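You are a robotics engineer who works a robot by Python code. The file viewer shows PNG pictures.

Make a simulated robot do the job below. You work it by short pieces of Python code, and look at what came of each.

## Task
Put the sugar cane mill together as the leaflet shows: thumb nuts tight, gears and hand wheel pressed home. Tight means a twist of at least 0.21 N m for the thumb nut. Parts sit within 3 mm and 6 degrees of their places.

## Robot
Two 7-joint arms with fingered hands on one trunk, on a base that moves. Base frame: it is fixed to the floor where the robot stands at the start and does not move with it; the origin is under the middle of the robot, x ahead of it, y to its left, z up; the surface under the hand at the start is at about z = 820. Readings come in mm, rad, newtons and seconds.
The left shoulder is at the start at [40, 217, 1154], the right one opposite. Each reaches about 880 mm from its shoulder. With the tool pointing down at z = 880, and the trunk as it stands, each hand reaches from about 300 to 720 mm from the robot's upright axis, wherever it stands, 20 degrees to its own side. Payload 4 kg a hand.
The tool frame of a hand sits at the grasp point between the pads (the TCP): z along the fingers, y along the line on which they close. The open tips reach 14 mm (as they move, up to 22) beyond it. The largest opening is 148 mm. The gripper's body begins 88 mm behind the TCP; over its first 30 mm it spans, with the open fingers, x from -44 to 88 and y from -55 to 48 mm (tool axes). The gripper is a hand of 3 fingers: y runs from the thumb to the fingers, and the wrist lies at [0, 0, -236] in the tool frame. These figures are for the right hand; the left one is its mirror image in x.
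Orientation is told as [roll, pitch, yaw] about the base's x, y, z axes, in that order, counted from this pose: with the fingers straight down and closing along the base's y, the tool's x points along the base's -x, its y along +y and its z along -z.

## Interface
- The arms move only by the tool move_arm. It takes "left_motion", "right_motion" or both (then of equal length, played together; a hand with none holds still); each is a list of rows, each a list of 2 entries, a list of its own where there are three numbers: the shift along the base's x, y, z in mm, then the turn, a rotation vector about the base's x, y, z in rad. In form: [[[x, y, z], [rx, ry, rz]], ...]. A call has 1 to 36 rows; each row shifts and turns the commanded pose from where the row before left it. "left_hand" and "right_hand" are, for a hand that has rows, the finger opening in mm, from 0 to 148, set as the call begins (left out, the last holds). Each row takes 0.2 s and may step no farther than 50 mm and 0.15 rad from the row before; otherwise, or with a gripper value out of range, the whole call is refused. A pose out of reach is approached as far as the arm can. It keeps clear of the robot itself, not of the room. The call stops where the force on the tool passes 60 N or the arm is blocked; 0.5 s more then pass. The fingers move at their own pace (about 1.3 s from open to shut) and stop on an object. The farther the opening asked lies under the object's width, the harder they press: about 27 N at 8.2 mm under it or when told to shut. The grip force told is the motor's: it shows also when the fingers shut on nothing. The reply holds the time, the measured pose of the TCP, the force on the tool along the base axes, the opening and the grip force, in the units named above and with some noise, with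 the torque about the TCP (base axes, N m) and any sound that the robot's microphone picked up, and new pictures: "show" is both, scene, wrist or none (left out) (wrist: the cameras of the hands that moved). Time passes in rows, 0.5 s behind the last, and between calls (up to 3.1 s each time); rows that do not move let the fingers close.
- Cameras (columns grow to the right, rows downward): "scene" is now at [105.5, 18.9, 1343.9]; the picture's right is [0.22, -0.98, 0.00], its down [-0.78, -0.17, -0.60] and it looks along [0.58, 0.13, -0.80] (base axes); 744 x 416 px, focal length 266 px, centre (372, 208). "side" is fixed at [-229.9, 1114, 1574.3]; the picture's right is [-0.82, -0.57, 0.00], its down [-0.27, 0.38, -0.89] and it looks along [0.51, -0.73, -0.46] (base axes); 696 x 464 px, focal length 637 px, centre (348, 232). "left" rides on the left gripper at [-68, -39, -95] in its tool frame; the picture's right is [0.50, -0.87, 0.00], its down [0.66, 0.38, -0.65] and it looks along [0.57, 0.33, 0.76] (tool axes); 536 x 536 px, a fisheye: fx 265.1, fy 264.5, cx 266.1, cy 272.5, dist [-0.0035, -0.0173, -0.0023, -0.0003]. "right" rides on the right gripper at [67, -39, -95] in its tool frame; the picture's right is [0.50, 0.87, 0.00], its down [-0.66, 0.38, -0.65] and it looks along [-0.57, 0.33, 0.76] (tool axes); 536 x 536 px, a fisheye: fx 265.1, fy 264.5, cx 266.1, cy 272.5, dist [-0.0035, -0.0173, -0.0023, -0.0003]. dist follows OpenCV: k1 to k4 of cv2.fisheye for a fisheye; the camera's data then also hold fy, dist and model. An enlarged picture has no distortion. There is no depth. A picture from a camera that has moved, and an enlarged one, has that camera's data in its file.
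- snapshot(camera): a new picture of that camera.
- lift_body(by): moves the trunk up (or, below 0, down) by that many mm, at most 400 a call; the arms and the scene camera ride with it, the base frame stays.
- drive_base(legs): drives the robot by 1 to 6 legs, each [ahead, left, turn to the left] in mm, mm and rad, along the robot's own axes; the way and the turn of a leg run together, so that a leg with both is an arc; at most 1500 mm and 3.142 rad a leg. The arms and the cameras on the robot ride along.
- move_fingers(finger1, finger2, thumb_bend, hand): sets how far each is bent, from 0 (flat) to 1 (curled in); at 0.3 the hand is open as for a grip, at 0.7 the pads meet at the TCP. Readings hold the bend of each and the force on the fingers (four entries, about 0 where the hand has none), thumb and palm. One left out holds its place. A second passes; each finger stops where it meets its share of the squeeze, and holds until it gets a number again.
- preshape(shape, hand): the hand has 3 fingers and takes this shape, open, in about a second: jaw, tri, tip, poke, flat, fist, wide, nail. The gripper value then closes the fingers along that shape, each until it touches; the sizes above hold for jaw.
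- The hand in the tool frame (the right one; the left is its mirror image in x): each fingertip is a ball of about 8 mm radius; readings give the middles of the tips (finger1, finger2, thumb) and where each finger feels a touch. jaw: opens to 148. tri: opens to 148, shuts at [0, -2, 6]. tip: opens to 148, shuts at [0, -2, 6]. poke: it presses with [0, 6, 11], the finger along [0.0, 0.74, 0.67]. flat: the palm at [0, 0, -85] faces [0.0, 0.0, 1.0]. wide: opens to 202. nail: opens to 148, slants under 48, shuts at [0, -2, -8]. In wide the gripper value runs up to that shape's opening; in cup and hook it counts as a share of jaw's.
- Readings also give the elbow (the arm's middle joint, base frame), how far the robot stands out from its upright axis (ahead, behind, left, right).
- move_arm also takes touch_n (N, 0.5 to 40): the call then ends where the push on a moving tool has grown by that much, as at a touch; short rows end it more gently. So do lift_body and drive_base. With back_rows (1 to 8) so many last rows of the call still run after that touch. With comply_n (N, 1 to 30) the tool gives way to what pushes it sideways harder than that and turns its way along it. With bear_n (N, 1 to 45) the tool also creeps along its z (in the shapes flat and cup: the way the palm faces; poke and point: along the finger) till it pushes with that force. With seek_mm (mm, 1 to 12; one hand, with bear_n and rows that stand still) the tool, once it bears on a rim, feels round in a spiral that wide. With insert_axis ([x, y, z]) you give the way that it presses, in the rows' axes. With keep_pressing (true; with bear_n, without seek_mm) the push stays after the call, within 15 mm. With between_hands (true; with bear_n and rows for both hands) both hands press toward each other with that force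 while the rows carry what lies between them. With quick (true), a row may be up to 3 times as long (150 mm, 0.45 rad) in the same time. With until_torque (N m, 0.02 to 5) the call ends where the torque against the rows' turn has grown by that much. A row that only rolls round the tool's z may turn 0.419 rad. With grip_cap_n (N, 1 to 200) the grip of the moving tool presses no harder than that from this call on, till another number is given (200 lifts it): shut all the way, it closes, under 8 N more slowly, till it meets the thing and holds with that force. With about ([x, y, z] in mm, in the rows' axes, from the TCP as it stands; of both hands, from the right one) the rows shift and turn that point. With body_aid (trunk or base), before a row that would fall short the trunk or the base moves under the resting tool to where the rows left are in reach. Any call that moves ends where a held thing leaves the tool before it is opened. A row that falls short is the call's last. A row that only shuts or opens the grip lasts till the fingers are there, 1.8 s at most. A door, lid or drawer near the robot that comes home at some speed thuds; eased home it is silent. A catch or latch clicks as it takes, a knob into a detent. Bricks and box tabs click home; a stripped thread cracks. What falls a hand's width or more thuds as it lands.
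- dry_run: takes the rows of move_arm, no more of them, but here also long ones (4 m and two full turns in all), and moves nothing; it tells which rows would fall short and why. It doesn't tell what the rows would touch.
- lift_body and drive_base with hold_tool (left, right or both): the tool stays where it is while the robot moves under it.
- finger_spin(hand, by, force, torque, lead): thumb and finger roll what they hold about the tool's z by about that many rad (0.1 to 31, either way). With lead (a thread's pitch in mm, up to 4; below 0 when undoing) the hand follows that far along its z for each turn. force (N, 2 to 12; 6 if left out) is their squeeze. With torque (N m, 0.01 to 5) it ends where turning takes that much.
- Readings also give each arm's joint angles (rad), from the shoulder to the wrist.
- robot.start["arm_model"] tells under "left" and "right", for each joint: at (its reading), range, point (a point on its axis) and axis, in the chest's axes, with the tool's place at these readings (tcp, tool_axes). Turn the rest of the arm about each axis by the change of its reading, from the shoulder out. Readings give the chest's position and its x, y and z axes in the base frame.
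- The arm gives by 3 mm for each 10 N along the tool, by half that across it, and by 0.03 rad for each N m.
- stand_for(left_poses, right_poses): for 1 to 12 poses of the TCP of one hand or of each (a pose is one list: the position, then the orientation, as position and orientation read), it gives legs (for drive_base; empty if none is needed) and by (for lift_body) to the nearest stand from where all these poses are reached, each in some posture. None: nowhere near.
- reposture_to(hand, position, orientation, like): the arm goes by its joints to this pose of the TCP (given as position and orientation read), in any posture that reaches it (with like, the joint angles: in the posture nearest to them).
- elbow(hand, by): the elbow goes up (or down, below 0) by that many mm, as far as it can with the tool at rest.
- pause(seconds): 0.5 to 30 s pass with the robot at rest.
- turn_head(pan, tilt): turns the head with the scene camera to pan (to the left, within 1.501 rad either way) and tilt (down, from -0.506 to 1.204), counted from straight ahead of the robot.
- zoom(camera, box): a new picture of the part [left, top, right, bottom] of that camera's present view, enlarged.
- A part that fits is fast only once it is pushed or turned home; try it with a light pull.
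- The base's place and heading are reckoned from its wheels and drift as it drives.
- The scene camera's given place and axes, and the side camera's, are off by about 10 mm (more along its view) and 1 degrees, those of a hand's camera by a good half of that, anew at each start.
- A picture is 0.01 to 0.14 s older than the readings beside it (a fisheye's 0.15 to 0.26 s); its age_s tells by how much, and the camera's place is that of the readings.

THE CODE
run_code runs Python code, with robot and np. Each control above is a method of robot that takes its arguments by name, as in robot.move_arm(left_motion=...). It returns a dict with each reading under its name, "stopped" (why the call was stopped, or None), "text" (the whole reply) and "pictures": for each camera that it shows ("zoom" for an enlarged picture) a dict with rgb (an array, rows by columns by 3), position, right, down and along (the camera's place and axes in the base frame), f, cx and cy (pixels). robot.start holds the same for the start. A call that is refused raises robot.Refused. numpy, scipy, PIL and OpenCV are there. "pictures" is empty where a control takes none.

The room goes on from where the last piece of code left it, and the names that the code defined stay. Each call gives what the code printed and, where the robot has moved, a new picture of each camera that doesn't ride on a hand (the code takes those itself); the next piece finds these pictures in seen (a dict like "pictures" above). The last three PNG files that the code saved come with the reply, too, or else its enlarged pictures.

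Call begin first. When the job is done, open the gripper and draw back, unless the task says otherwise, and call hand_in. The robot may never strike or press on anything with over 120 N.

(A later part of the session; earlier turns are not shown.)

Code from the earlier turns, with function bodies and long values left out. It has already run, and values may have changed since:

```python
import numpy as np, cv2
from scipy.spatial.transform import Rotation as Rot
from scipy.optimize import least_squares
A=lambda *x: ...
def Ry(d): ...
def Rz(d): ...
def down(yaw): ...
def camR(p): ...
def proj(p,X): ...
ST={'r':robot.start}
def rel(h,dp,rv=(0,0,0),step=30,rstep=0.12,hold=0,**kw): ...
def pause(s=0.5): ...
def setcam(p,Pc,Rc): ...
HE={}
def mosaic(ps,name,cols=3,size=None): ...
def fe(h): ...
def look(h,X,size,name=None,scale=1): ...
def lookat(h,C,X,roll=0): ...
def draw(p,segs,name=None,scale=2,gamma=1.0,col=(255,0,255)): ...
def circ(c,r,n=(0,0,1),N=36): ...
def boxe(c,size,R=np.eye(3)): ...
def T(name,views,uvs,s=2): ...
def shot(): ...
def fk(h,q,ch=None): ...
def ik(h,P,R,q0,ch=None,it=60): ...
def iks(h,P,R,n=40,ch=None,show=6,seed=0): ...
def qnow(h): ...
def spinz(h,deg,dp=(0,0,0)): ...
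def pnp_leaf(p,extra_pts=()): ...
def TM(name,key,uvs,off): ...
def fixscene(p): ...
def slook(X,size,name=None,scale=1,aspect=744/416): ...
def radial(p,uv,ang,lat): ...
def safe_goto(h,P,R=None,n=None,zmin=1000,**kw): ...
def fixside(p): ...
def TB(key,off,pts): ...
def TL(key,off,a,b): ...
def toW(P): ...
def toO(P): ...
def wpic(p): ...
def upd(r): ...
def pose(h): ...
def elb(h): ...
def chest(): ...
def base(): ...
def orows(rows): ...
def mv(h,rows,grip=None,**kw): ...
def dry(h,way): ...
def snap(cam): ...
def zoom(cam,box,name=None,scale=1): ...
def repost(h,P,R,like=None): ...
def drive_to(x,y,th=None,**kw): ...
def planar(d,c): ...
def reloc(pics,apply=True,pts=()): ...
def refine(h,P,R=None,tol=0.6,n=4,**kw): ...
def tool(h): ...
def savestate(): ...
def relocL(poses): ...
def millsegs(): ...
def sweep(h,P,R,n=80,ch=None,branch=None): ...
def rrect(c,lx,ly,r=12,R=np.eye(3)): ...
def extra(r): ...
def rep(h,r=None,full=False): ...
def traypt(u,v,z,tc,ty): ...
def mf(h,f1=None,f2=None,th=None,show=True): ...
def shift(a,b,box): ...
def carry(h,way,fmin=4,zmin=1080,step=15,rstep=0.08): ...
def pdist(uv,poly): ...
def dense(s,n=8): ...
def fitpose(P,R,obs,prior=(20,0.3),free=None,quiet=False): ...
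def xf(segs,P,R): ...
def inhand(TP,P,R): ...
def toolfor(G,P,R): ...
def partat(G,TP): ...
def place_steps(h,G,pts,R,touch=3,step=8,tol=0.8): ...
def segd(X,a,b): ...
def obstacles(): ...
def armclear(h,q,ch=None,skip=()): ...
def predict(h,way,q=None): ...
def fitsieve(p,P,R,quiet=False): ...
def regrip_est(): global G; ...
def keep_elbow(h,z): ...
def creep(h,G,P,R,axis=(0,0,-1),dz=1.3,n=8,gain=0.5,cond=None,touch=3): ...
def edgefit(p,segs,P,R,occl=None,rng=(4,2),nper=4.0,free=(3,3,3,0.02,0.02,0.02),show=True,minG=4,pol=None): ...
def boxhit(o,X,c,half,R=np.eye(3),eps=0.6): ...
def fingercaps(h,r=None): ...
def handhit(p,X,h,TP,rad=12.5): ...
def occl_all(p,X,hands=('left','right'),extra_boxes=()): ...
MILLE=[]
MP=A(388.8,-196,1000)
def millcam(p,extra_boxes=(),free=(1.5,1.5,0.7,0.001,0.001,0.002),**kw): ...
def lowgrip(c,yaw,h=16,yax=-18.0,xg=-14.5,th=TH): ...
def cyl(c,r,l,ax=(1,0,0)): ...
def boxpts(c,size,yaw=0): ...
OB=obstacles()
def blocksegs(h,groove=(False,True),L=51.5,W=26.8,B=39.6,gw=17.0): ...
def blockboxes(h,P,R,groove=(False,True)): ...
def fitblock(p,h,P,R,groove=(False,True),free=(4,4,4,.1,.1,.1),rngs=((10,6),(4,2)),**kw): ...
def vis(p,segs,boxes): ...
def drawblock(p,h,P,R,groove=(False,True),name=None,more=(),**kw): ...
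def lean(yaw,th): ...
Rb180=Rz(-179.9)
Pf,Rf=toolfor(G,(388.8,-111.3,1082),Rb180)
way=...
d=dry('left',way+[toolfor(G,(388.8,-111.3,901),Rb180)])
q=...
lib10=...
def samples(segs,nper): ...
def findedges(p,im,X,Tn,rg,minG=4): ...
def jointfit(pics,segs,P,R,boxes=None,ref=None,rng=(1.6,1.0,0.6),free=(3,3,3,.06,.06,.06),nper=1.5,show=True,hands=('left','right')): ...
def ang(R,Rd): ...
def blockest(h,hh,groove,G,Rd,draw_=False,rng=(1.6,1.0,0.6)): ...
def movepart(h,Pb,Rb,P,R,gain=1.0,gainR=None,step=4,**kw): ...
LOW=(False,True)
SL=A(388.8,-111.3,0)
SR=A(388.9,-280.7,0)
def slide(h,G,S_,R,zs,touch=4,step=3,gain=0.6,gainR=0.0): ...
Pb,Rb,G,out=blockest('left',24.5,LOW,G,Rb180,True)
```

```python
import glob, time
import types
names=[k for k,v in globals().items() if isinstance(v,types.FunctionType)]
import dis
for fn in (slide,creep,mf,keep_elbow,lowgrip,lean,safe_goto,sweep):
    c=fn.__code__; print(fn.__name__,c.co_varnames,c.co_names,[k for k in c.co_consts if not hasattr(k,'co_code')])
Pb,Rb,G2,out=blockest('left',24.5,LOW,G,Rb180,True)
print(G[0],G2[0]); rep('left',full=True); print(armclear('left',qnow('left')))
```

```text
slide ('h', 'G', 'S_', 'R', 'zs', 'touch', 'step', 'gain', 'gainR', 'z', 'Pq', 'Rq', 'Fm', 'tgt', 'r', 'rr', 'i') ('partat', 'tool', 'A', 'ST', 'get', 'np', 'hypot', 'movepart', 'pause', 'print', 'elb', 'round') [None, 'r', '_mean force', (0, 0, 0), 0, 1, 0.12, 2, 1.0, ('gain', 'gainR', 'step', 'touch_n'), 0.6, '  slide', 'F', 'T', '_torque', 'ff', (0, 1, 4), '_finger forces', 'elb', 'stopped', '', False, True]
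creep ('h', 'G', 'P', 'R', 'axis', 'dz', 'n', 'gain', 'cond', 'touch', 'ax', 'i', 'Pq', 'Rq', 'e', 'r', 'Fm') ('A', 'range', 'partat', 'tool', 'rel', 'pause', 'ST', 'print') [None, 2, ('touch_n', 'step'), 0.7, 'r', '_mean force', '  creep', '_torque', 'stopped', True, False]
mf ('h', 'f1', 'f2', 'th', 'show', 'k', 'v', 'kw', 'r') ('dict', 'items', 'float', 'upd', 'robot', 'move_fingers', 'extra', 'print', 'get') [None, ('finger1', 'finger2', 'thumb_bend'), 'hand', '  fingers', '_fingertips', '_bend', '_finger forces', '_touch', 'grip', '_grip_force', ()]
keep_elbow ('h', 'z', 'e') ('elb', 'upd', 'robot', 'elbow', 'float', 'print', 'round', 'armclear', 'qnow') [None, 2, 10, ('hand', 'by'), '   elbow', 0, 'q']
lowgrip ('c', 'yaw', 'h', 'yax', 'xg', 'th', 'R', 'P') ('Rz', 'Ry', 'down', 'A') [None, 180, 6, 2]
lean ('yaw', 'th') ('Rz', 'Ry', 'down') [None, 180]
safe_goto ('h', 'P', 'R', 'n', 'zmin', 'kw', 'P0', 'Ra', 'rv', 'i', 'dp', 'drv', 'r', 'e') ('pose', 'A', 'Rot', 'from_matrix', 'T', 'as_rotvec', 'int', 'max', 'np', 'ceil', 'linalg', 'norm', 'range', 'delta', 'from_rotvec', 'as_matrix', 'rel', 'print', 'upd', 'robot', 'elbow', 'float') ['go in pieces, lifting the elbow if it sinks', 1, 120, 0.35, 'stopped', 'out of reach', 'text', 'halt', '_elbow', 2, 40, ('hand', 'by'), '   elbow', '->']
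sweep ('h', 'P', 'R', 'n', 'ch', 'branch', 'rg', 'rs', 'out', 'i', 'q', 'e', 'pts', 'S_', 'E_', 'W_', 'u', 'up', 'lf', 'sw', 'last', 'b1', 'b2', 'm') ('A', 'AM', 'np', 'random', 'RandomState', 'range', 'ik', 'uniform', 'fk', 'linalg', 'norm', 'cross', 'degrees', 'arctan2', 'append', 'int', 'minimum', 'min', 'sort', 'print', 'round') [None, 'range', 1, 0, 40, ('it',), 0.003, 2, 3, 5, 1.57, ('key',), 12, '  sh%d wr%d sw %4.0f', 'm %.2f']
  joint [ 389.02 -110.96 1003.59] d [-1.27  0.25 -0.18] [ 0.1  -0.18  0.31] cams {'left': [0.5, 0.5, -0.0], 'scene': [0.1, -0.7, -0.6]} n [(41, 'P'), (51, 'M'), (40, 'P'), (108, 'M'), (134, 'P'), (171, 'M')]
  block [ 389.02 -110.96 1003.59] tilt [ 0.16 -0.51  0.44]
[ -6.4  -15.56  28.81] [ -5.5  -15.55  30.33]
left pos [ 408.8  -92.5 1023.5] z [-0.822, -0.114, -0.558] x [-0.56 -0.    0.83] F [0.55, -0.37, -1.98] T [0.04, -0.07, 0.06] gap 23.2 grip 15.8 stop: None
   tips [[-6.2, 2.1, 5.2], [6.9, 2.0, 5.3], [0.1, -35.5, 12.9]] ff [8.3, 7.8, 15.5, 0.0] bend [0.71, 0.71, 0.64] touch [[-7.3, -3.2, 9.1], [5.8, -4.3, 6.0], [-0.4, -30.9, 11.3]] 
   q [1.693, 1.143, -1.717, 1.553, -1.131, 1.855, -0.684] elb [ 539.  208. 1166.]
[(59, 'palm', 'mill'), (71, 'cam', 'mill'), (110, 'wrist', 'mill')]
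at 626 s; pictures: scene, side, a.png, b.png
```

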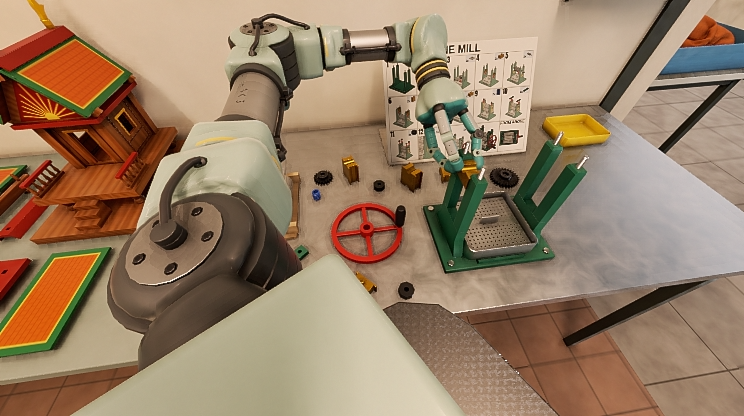

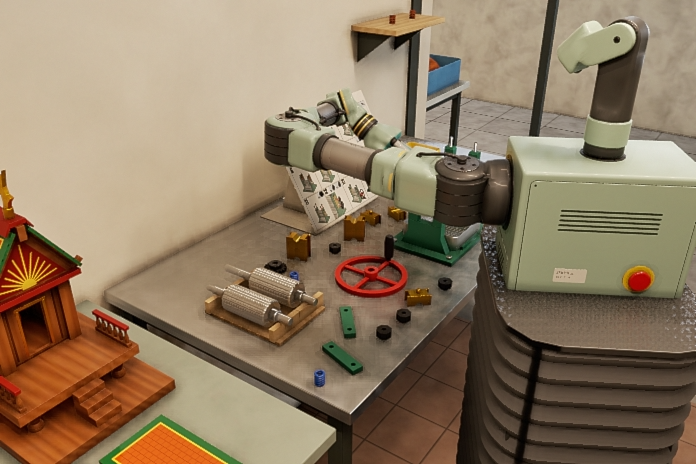

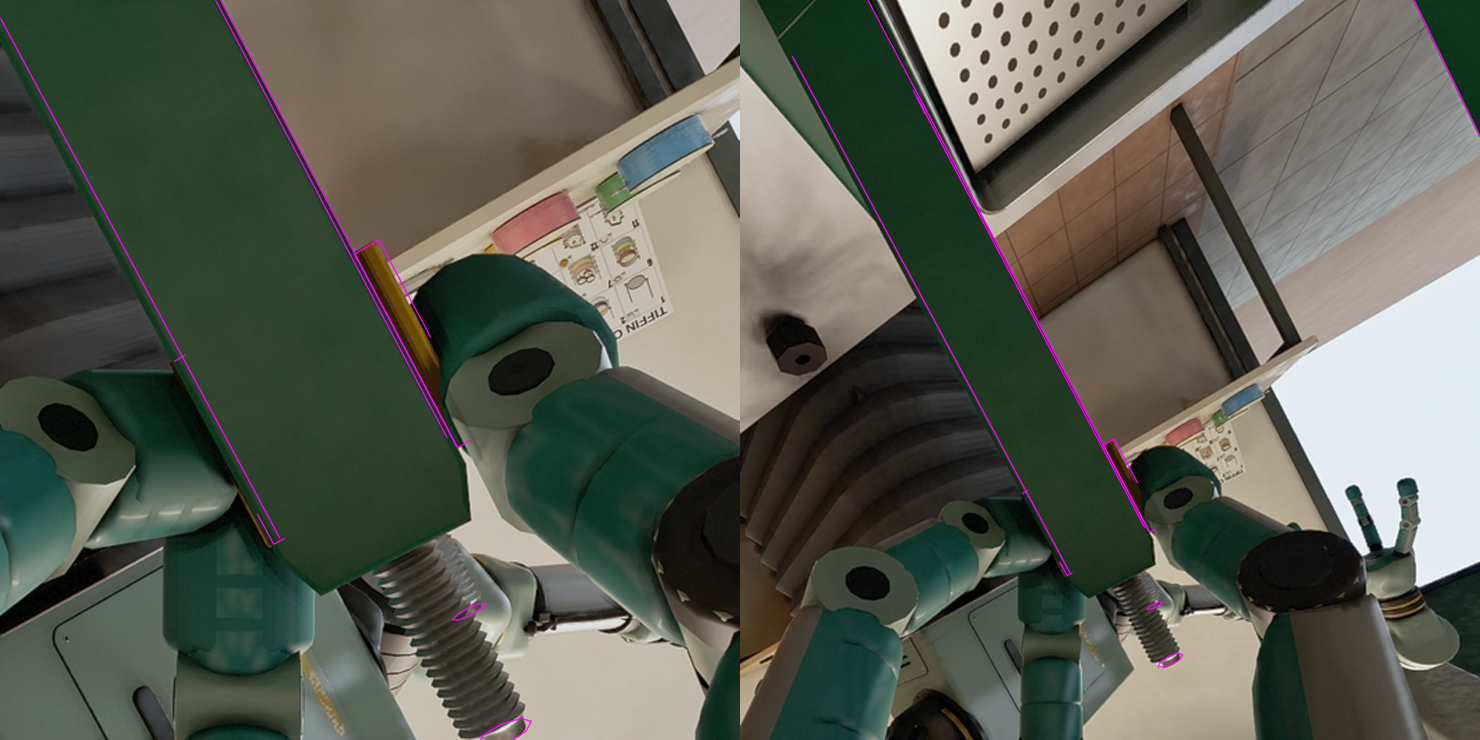

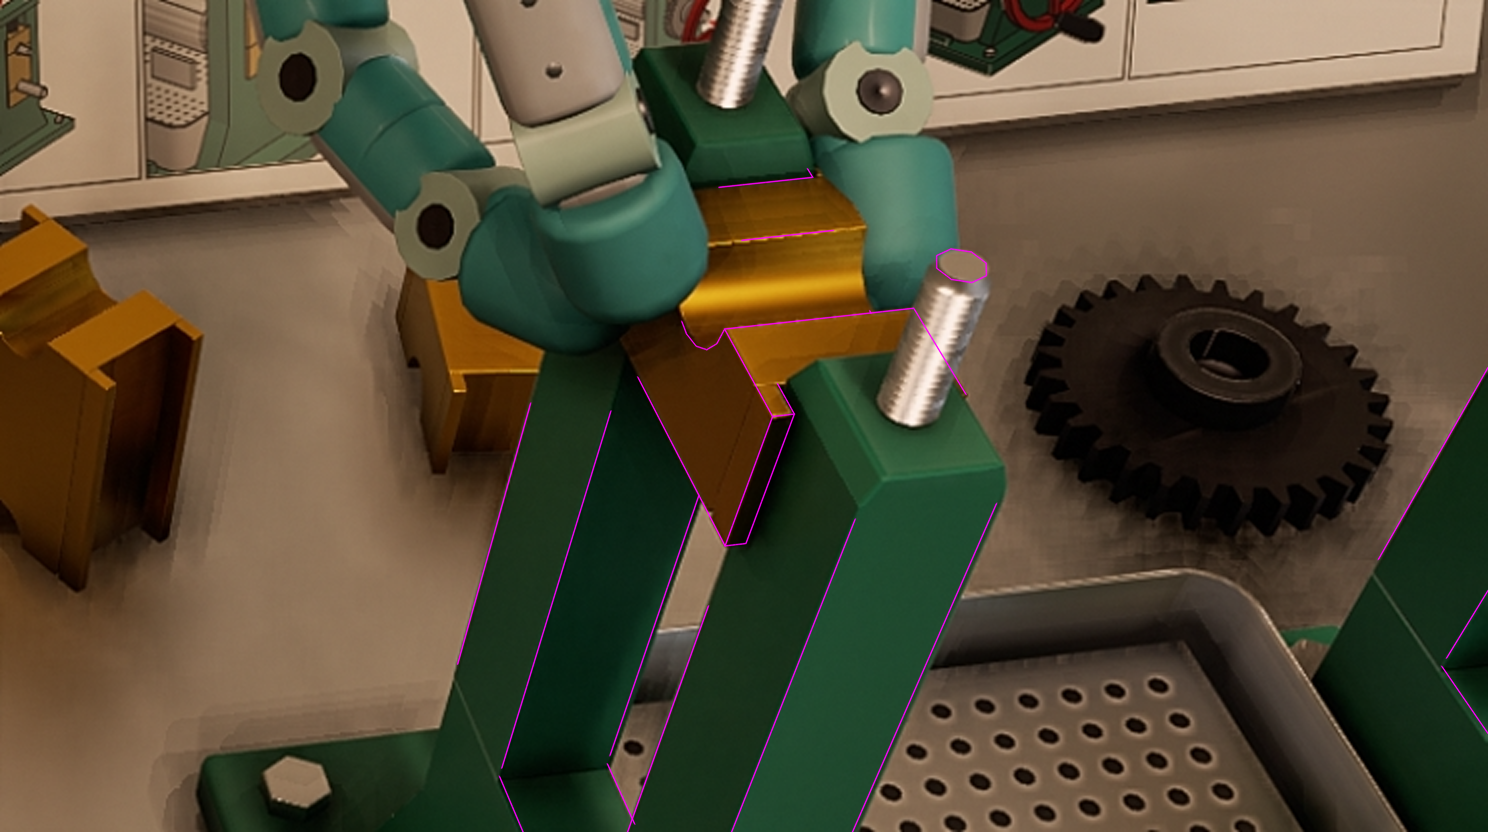

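```python
print(SL,SR,list(OB.keys()))
ok=slide('left',G,SL,Rb180,[990,975,960,945],step=3)
print(ok); print(armclear('left',qnow('left')))
Pb,Rb,G2,out=blockest('left',24.5,LOW,G,Rb180,True)
print(G[0],G2[0])
```

```text
[ 388.8 -111.3    0. ] [ 388.9 -280.7    0. ] ['mill', 'leaf', 'house', 'wall', 'table', 'rollA', 'rollB', 'cradle', 'mid1', 'mid2', 'crank', 'top2', 'tray']
  slide [ 388.96 -110.89  989.63] F [2.52, -0.26, -1.22] T [0.05, -0.03, 0.08] ff [8.6, 8.2, 15.7] elb 1162.0 
  slide [ 389.5  -111.34  976.25] F [2.97, 0.24, -1.2] T [0.05, -0.04, 0.07] ff [8.9, 8.6, 15.7] elb 1154.0 
  slide [ 389.12 -111.68  959.42] F [2.38, -0.63, -1.86] T [0.01, -0.02, 0.07] ff [8.7, 8.4, 15.9] elb 1149.0 
  slide [ 389.9  -110.09  944.92] F [1.02, 0.03, -1.82] T [0.01, 0.03, 0.04] ff [8.6, 8.5, 15.7] elb 1144.0 
True
[(37, 'palm', 'mill'), (68, 'cam', 'mill'), (76, 'cam', 'mid2')]
  joint [ 388.78 -110.95  945.44] d [-1.17 -0.85  0.48] [ 0.06 -0.12  0.45] cams {'left': [-1.9, -0.7, 0.5], 'scene': [0.0, -0.4, 0.1]} n [(42, 'P'), (68, 'M'), (41, 'P'), (109, 'M'), (103, 'P'), (118, 'M')]
  block [ 388.78 -110.95  945.44] tilt [ 0.12 -0.48  0.53]
[ -6.4  -15.56  28.81] [ -6.89 -15.84  28.25]
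at 635 s; pictures: scene, side, a.png, b.png
```

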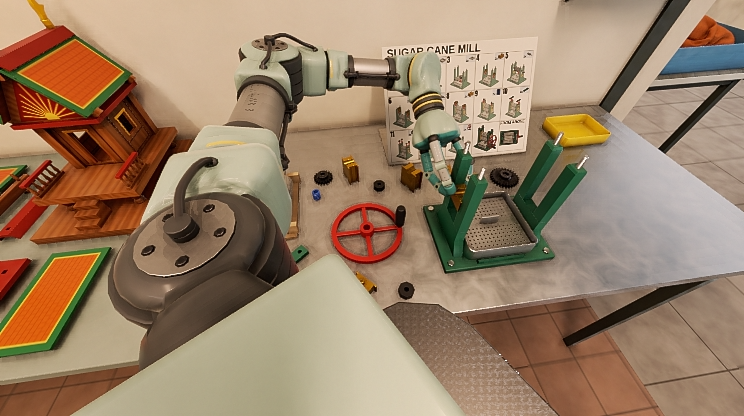

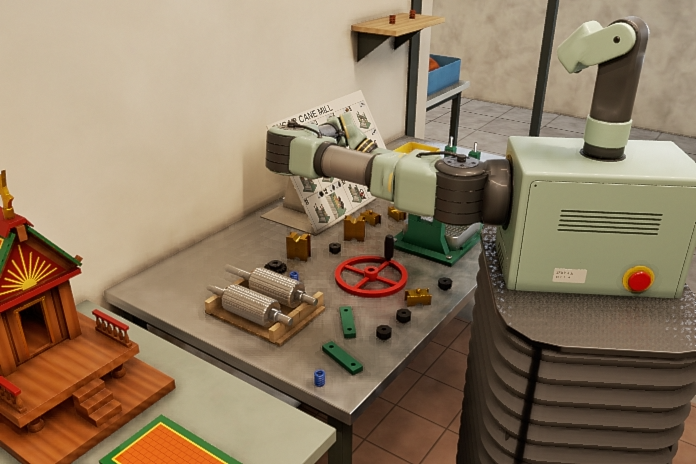

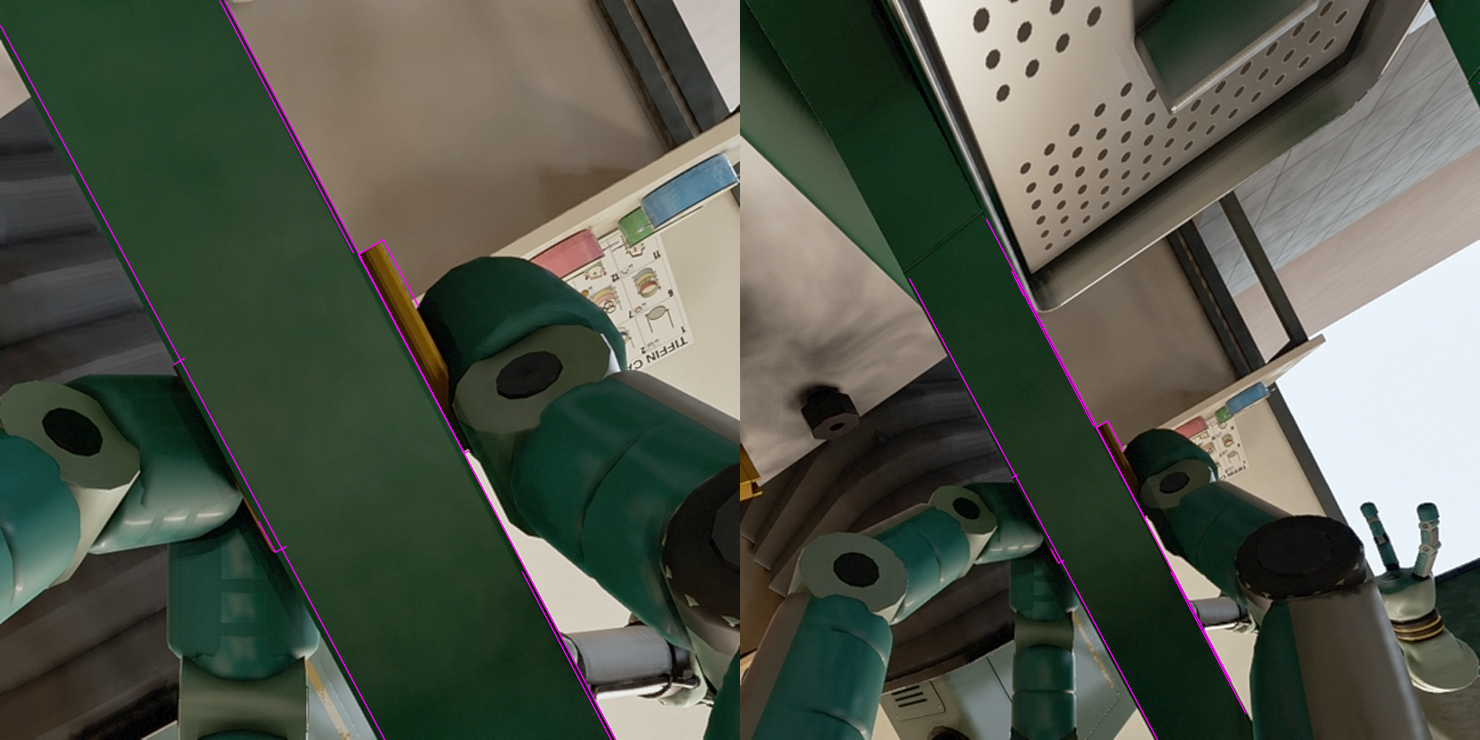

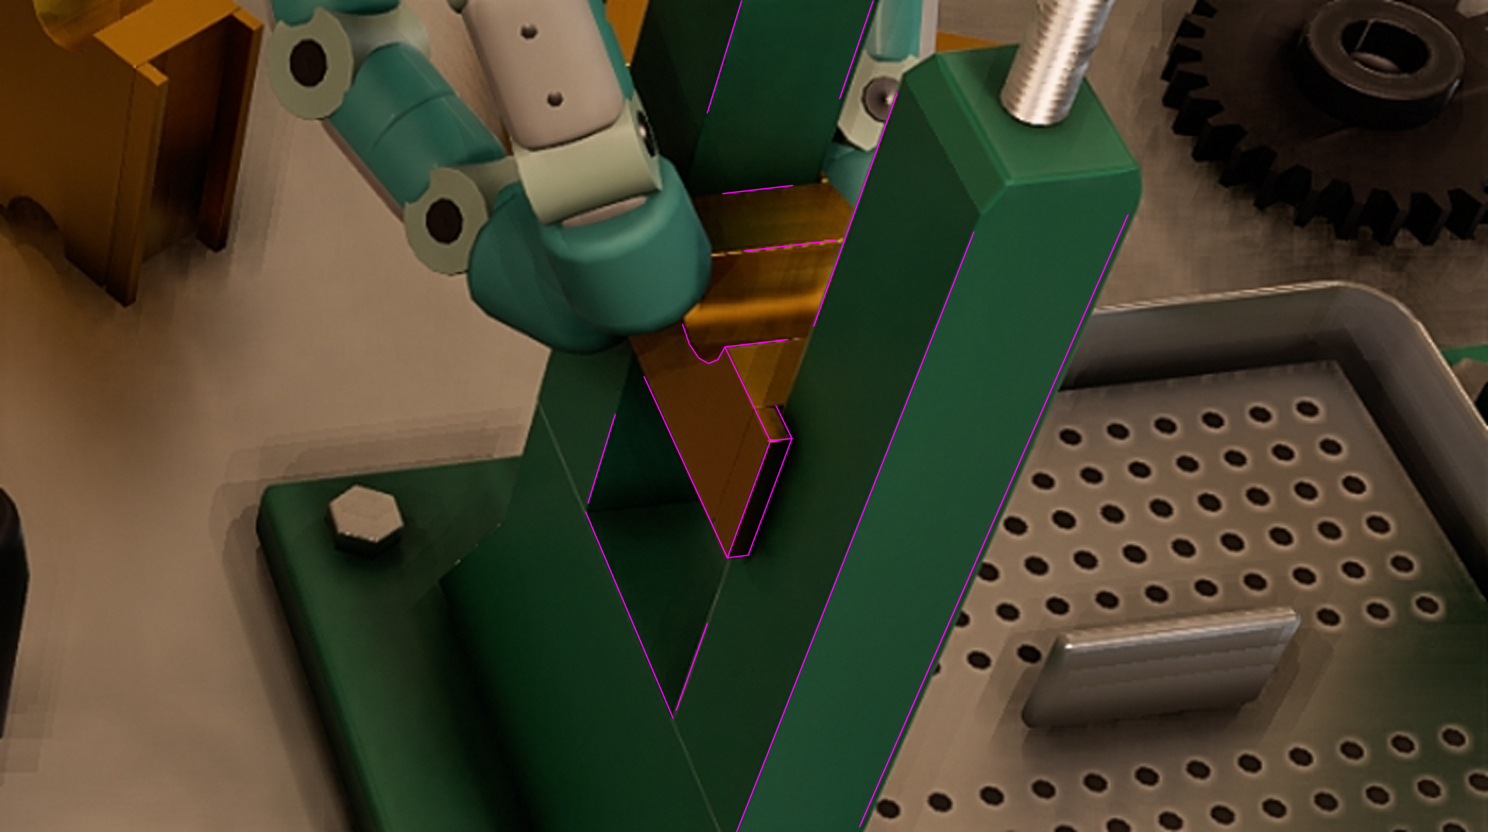

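```python
ok=slide('left',G,SL,Rb180,[930,917,907],step=3)
print(ok); print(armclear('left',qnow('left')))
if ok:
    ok=slide('left',G,SL,Rb180,[903,901,899.5],step=2,touch=3)
rep('left',full=True)
Pb,Rb,G2,out=blockest('left',24.5,LOW,G,Rb180,True)
print(G[0],G2[0])
```

```text
>> stopped in row 5 (left hand): the force on the tool changed by as much as was asked; the commanded pose now lies on the row's line, as far along as the tool got
  slide [ 389.14 -111.35  931.3 ] F [3.31, -0.37, -3.08] T [0.04, -0.08, 0.07] ff [9.1, 8.3, 16.1] elb 1139.0 stopped in row 5 (left hand): the force on the tool changed by as much as was asked; the commanded pose now lies on the row's line, as far along as the tool got
False
[(38, 'palm', 'mill'), (65, 'cam', 'mid2'), (70, 'cam', 'mill')]
left pos [408.1 -93.8 951.6] z [-0.821, -0.114, -0.559] x [-0.56 -0.    0.83] F [3.31, -0.37, -3.08] T [0.04, -0.08, 0.07] gap 23.5 grip 16.1 stop: None
   tips [[-6.2, 2.1, 5.2], [7.3, 1.2, 4.7], [0.1, -35.5, 12.9]] ff [9.1, 8.3, 16.1, 0.0] bend [0.71, 0.71, 0.64] touch [[-6.9, -3.4, 9.3], [5.8, -3.8, 5.4], [0.4, -31.6, 11.5]] 
   q [1.541, 1.129, -1.731, 1.538, -1.124, 1.733, -0.752] elb [ 538.  204. 1139.]
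  joint [ 388.95 -111.43  931.87] d [-0.19 -0.07  0.57] [ 0.29 -0.64  0.91] cams {'left': [-2.0, -0.3, 0.5], 'scene': [0.0, -0.3, 0.2]} n [(46, 'P'), (109, 'M'), (45, 'P'), (146, 'M'), (114, 'P'), (110, 'M')]
  block [ 388.95 -111.43  931.87] tilt [ 0.42 -1.11  1.07]
[ -6.4  -15.56  28.81] [ -7.41 -15.86  27.29]
at 638 s; pictures: scene, side, a.png, b.png
```

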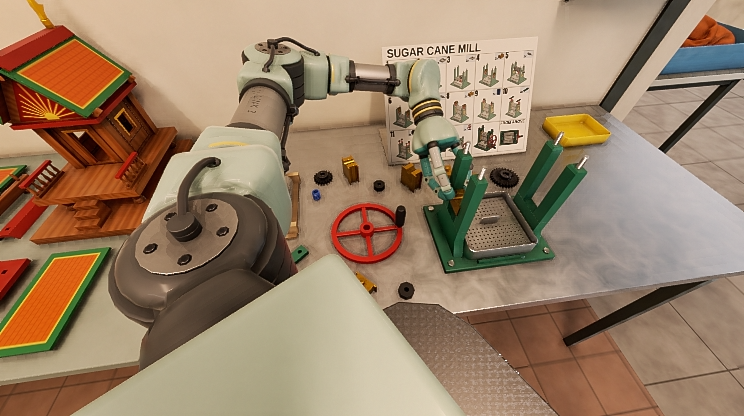

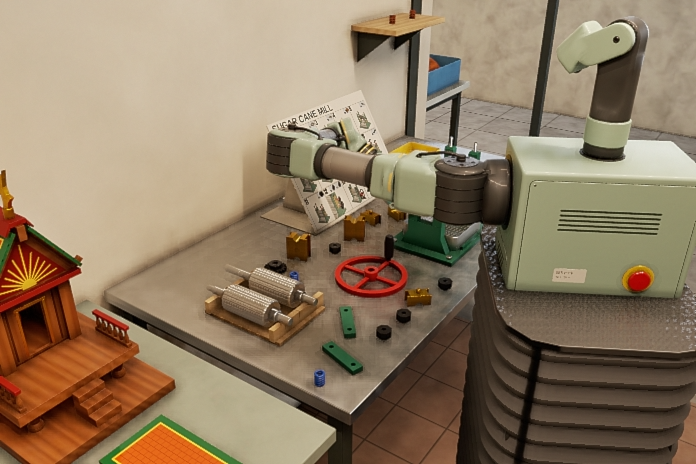

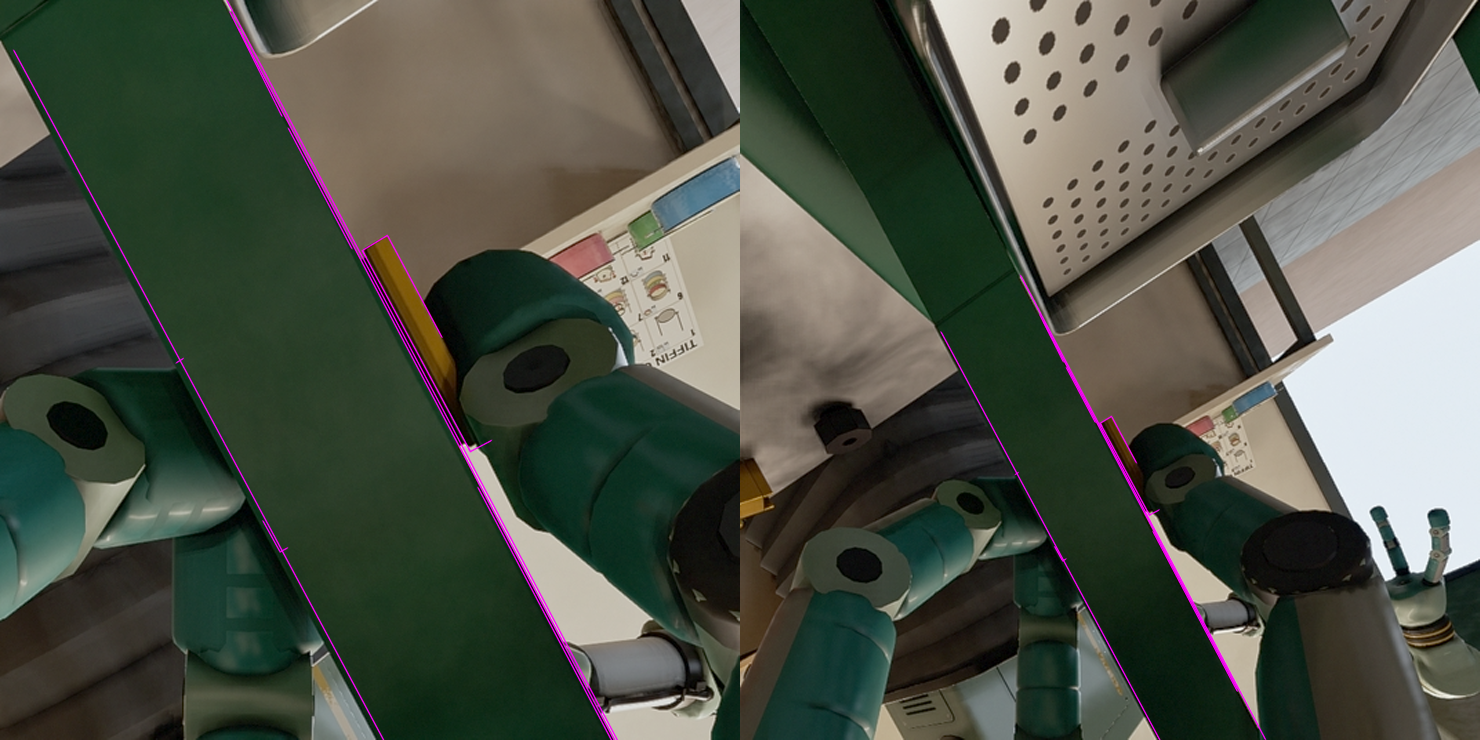

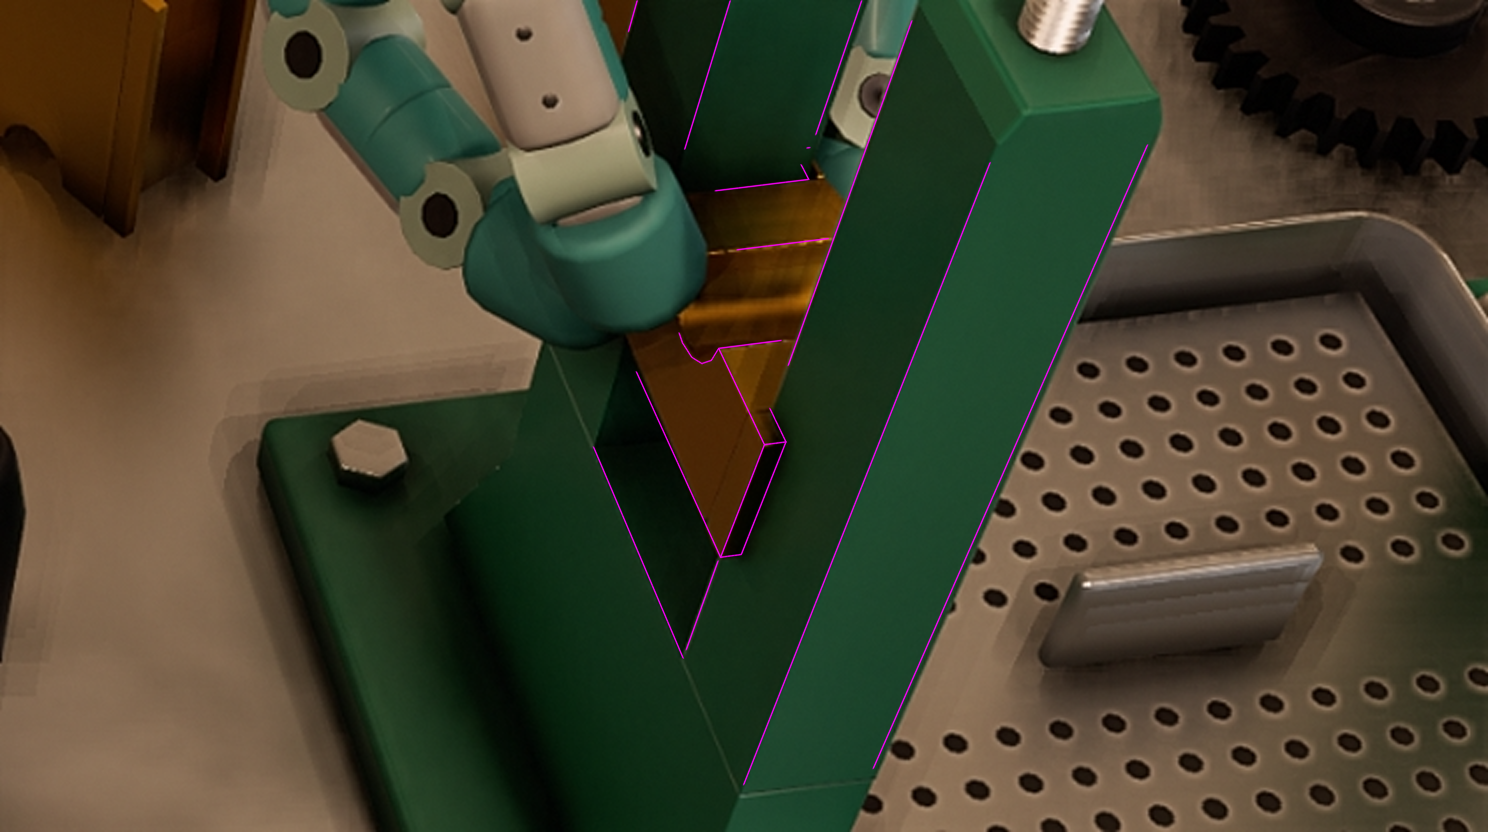

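```python
S1=SL+A(1.3,0,0)
rel('left',(1.2,0,0),step=2); pause(); rep('left')
ok=slide('left',G,S1,Rb180,[920,910,905],step=2.5,touch=5)
print(ok); print(armclear('left',qnow('left')))
if ok:
    ok=slide('left',G,S1,Rb180,[902,900.5,899],step=1.5,touch=4)
rep('left',full=True)
Pb,Rb,G2,out=blockest('left',24.5,LOW,G,Rb180,True)
print(G[0],G2[0])
```

```text
left pos [408.3 -93.5 951.8] z [-0.822, -0.112, -0.558] x [-0.56 -0.    0.83] F [1.25, -0.18, -2.07] T [0.03, -0.05, 0.04] gap 23.5 grip 17.0 stop: None
  slide [ 389.95 -111.4   920.76] F [0.13, 0.02, -2.39] T [0.07, -0.04, 0.01] ff [8.8, 8.5, 15.5] elb 1132.0 
  slide [ 389.41 -112.07  910.11] F [0.83, 2.23, -1.23] T [0.02, -0.02, 0.02] ff [9.8, 9.2, 14.8] elb 1128.0 
  slide [ 390.06 -112.    906.45] F [-0.1, 1.07, -0.92] T [0.01, -0.02, 0.03] ff [9.2, 9.3, 14.8] elb 1129.0 
True
[(38, 'palm', 'mill'), (42, 'cam', 'mid2'), (70, 'cam', 'mill')]
  slide [ 388.4  -111.13  900.54] F [0.17, -0.35, -0.7] T [-0.03, 0.04, 0.02] ff [8.4, 9.0, 15.9] elb 1128.0 
  slide [ 388.85 -111.1   900.17] F [-0.77, -0.04, -0.71] T [0.01, 0.02, -0.01] ff [8.5, 9.1, 15.7] elb 1128.0 
  slide [ 389.92 -111.28  900.12] F [-1.61, 0.63, 2.71] T [-0.09, 0.05, -0.05] ff [9.2, 9.4, 15.5] elb 1125.0 
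left pos [408.8 -92.8 920.1] z [-0.824, -0.111, -0.555] x [-0.56  0.    0.83] F [-1.61, 0.63, 2.71] T [-0.09, 0.05, -0.05] gap 23.4 grip 16.9 stop: None
   tips [[-7.7, 1.2, 3.7], [6.7, 1.1, 5.3], [0.1, -35.5, 12.9]] ff [9.2, 9.4, 15.5, 0.1] bend [0.71, 0.71, 0.64] touch [[-5.4, -2.6, 9.3], [5.9, -3.0, 6.4], [-0.6, -30.6, 10.8]] 
   q [1.468, 1.11, -1.737, 1.496, -1.119, 1.703, -0.813] elb [ 538.  200. 1125.]
  joint [ 387.99 -110.71  900.44] d [-1.93  0.57  0.31] [-0.27  0.26  0.32] cams {'left': [-1.5, -0.0, 0.2], 'scene': [-0.4, -0.2, -0.2]} n [(40, 'P'), (84, 'M'), (40, 'P'), (116, 'M'), (113, 'P'), (85, 'M')]
  block [ 387.99 -110.71  900.44] tilt [-0.3   0.08  0.22]
[ -6.4  -15.56  28.81] [ -6.07 -15.3   29.08]
at 649 s; pictures: scene, side, a.png, b.png
```

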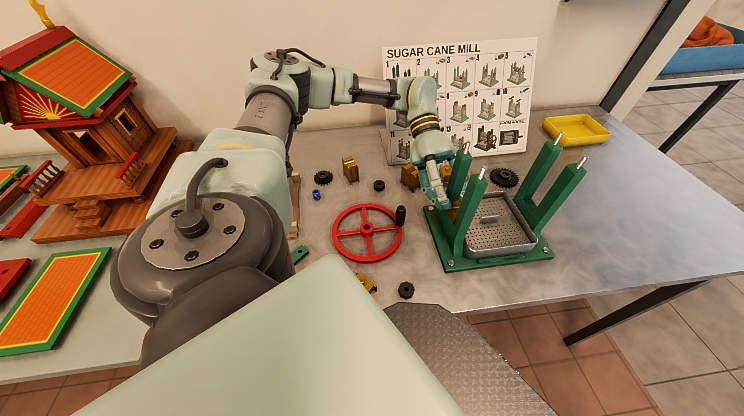

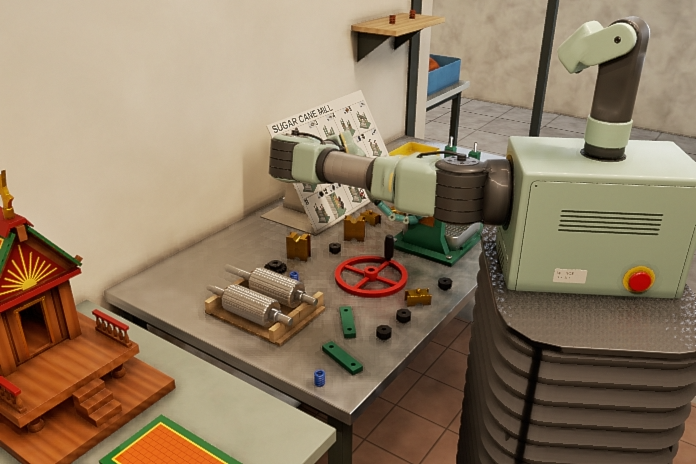

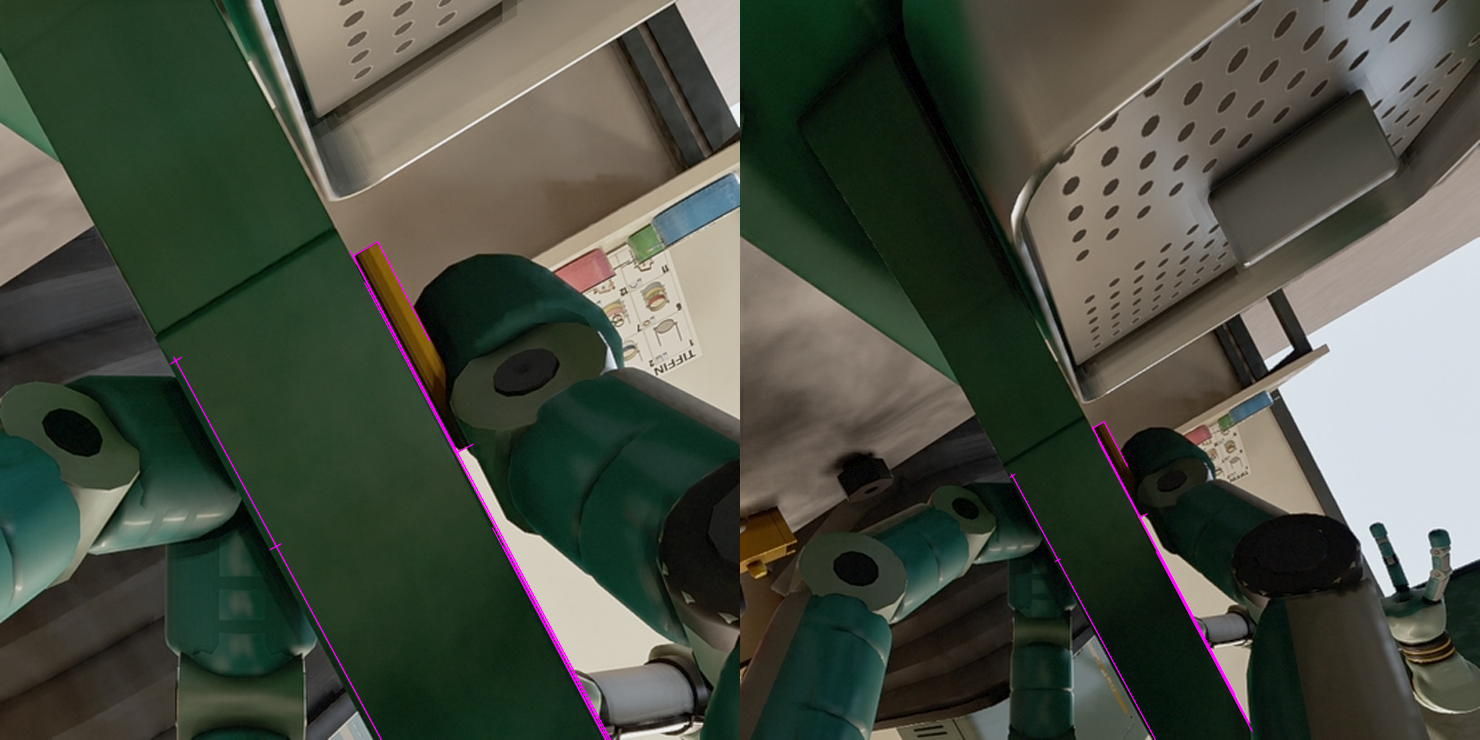

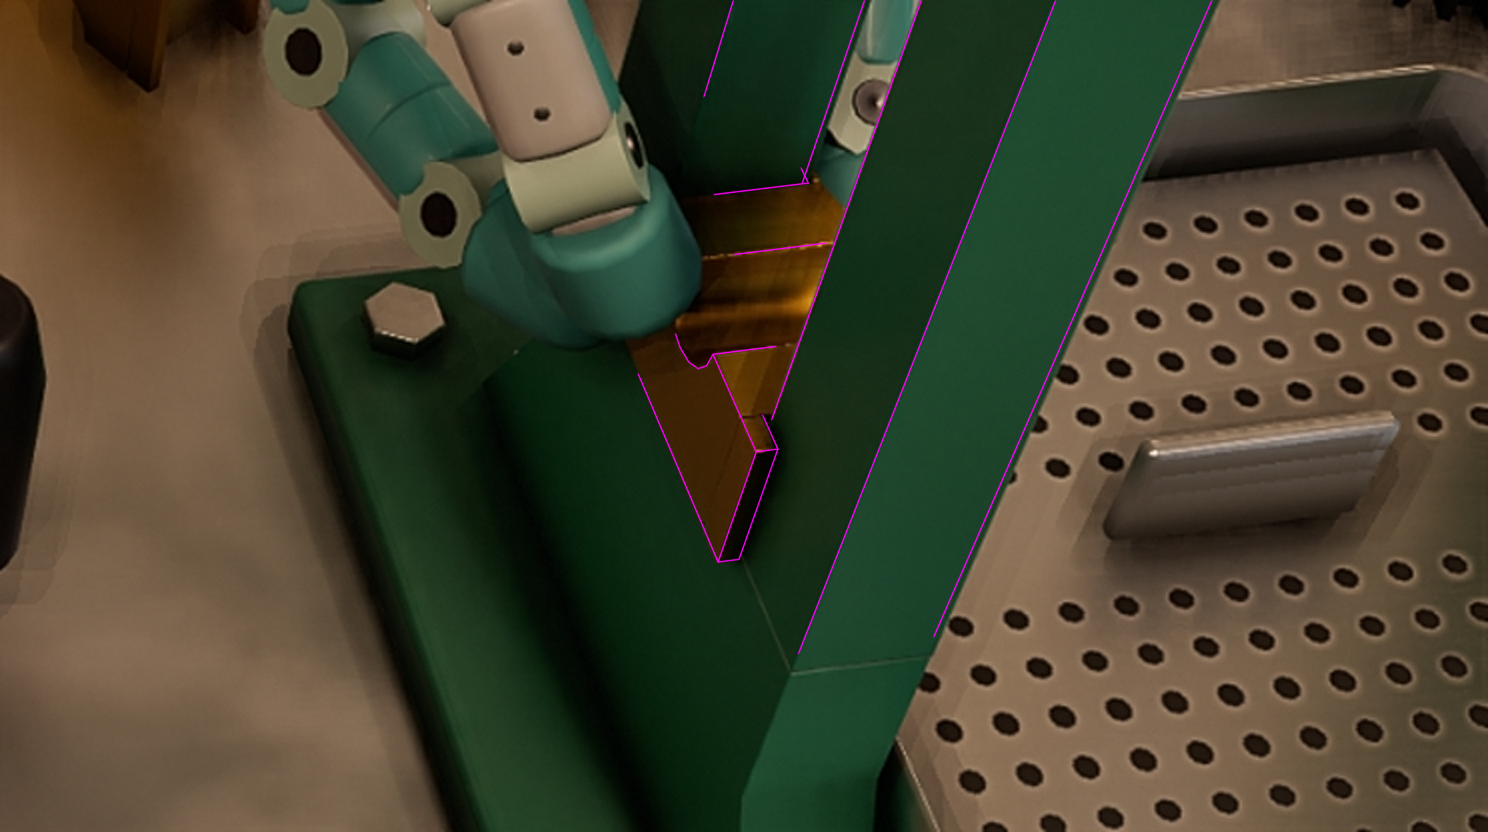

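```python
mf('left',0.62,0.62,0.47); pause(); rep('left')
r=rel('left',(20,0,14),step=4,touch_n=4); pause(); rep('left')
if not r['stopped']:
    r=rel('left',(50,0,45),step=8,touch_n=4); pause(); rep('left')
if not r['stopped']:
    r=rel('left',(0,0,70),step=20); pause(); rep('left')
print(armclear('left',qnow('left')),elb('left'))
pics=[look('left',A(388.8,-111.3,915),60),slook(A(388.8,-111.3,915),60)]
Pb,Rb,out=jointfit(pics,blocksegs(24.5,LOW),A(388.8,-111.3,900.6),Rb180,boxes=lambda P,R:blockboxes(24.5,P,R,LOW))
print(Pb,ang(Rb,Rb180))
drawblock(out[0],24.5,Pb,Rb,LOW,'a.png',gamma=0.7); drawblock(out[1],24.5,Pb,Rb,LOW,'b.png')
```

```text
fingers [[-19.9, 11.3, 6.5], [20.5, 10.9, 5.1], [-0.2, -51.5, 6.1]] [0.62, 0.62, 0.47] [0.1, 0.0, 0.1, 0.0, 0.0, 0.0] None grip 0.0
left pos [409.2 -92.6 918.6] z [-0.823, -0.114, -0.557] x [-0.56  0.    0.83] F [-0.2, -0.28, 0.25] T [0.0, -0.02, -0.06] gap 49.8 grip 0.0 stop: None
left pos [430.  -92.2 933. ] z [-0.823, -0.114, -0.557] x [-0.56  0.    0.83] F [0.16, -0.31, -0.04] T [0.0, 0.01, -0.01] gap 49.8 grip 0.2 stop: None
left pos [479.4 -93.4 978.1] z [-0.822, -0.113, -0.558] x [-0.56  0.    0.83] F [-0.08, -0.26, 0.28] T [0.01, 0.01, -0.03] gap 49.8 grip 0.0 stop: None
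left pos [ 479.1  -93.9 1048.9] z [-0.822, -0.113, -0.558] x [-0.56  0.    0.83] F [-0.12, 0.02, 0.56] T [0.03, -0.02, 0.01] gap 49.8 grip 0.0 stop: None
[(108, 'wrist', 'leaf'), (110, 'fore', 'leaf'), (132, 'palm', 'mill')] [ 537.07  178.1  1179.6 ]
  joint [ 387.96 -111.26  900.8 ] d [-0.84  0.04  0.2 ] [-0.02 -0.08 -0.08] cams {'left': [-1.0, 0.1, 0.2], 'scene': [-0.3, -0.2, -0.2]} n [(123, 'P'), (108, 'M'), (179, 'P'), (110, 'M')]
[ 387.96 -111.26  900.8 ] [-0.02 -0.08 -0.08]
at 659 s; pictures: scene, side, a.png, b.png
```

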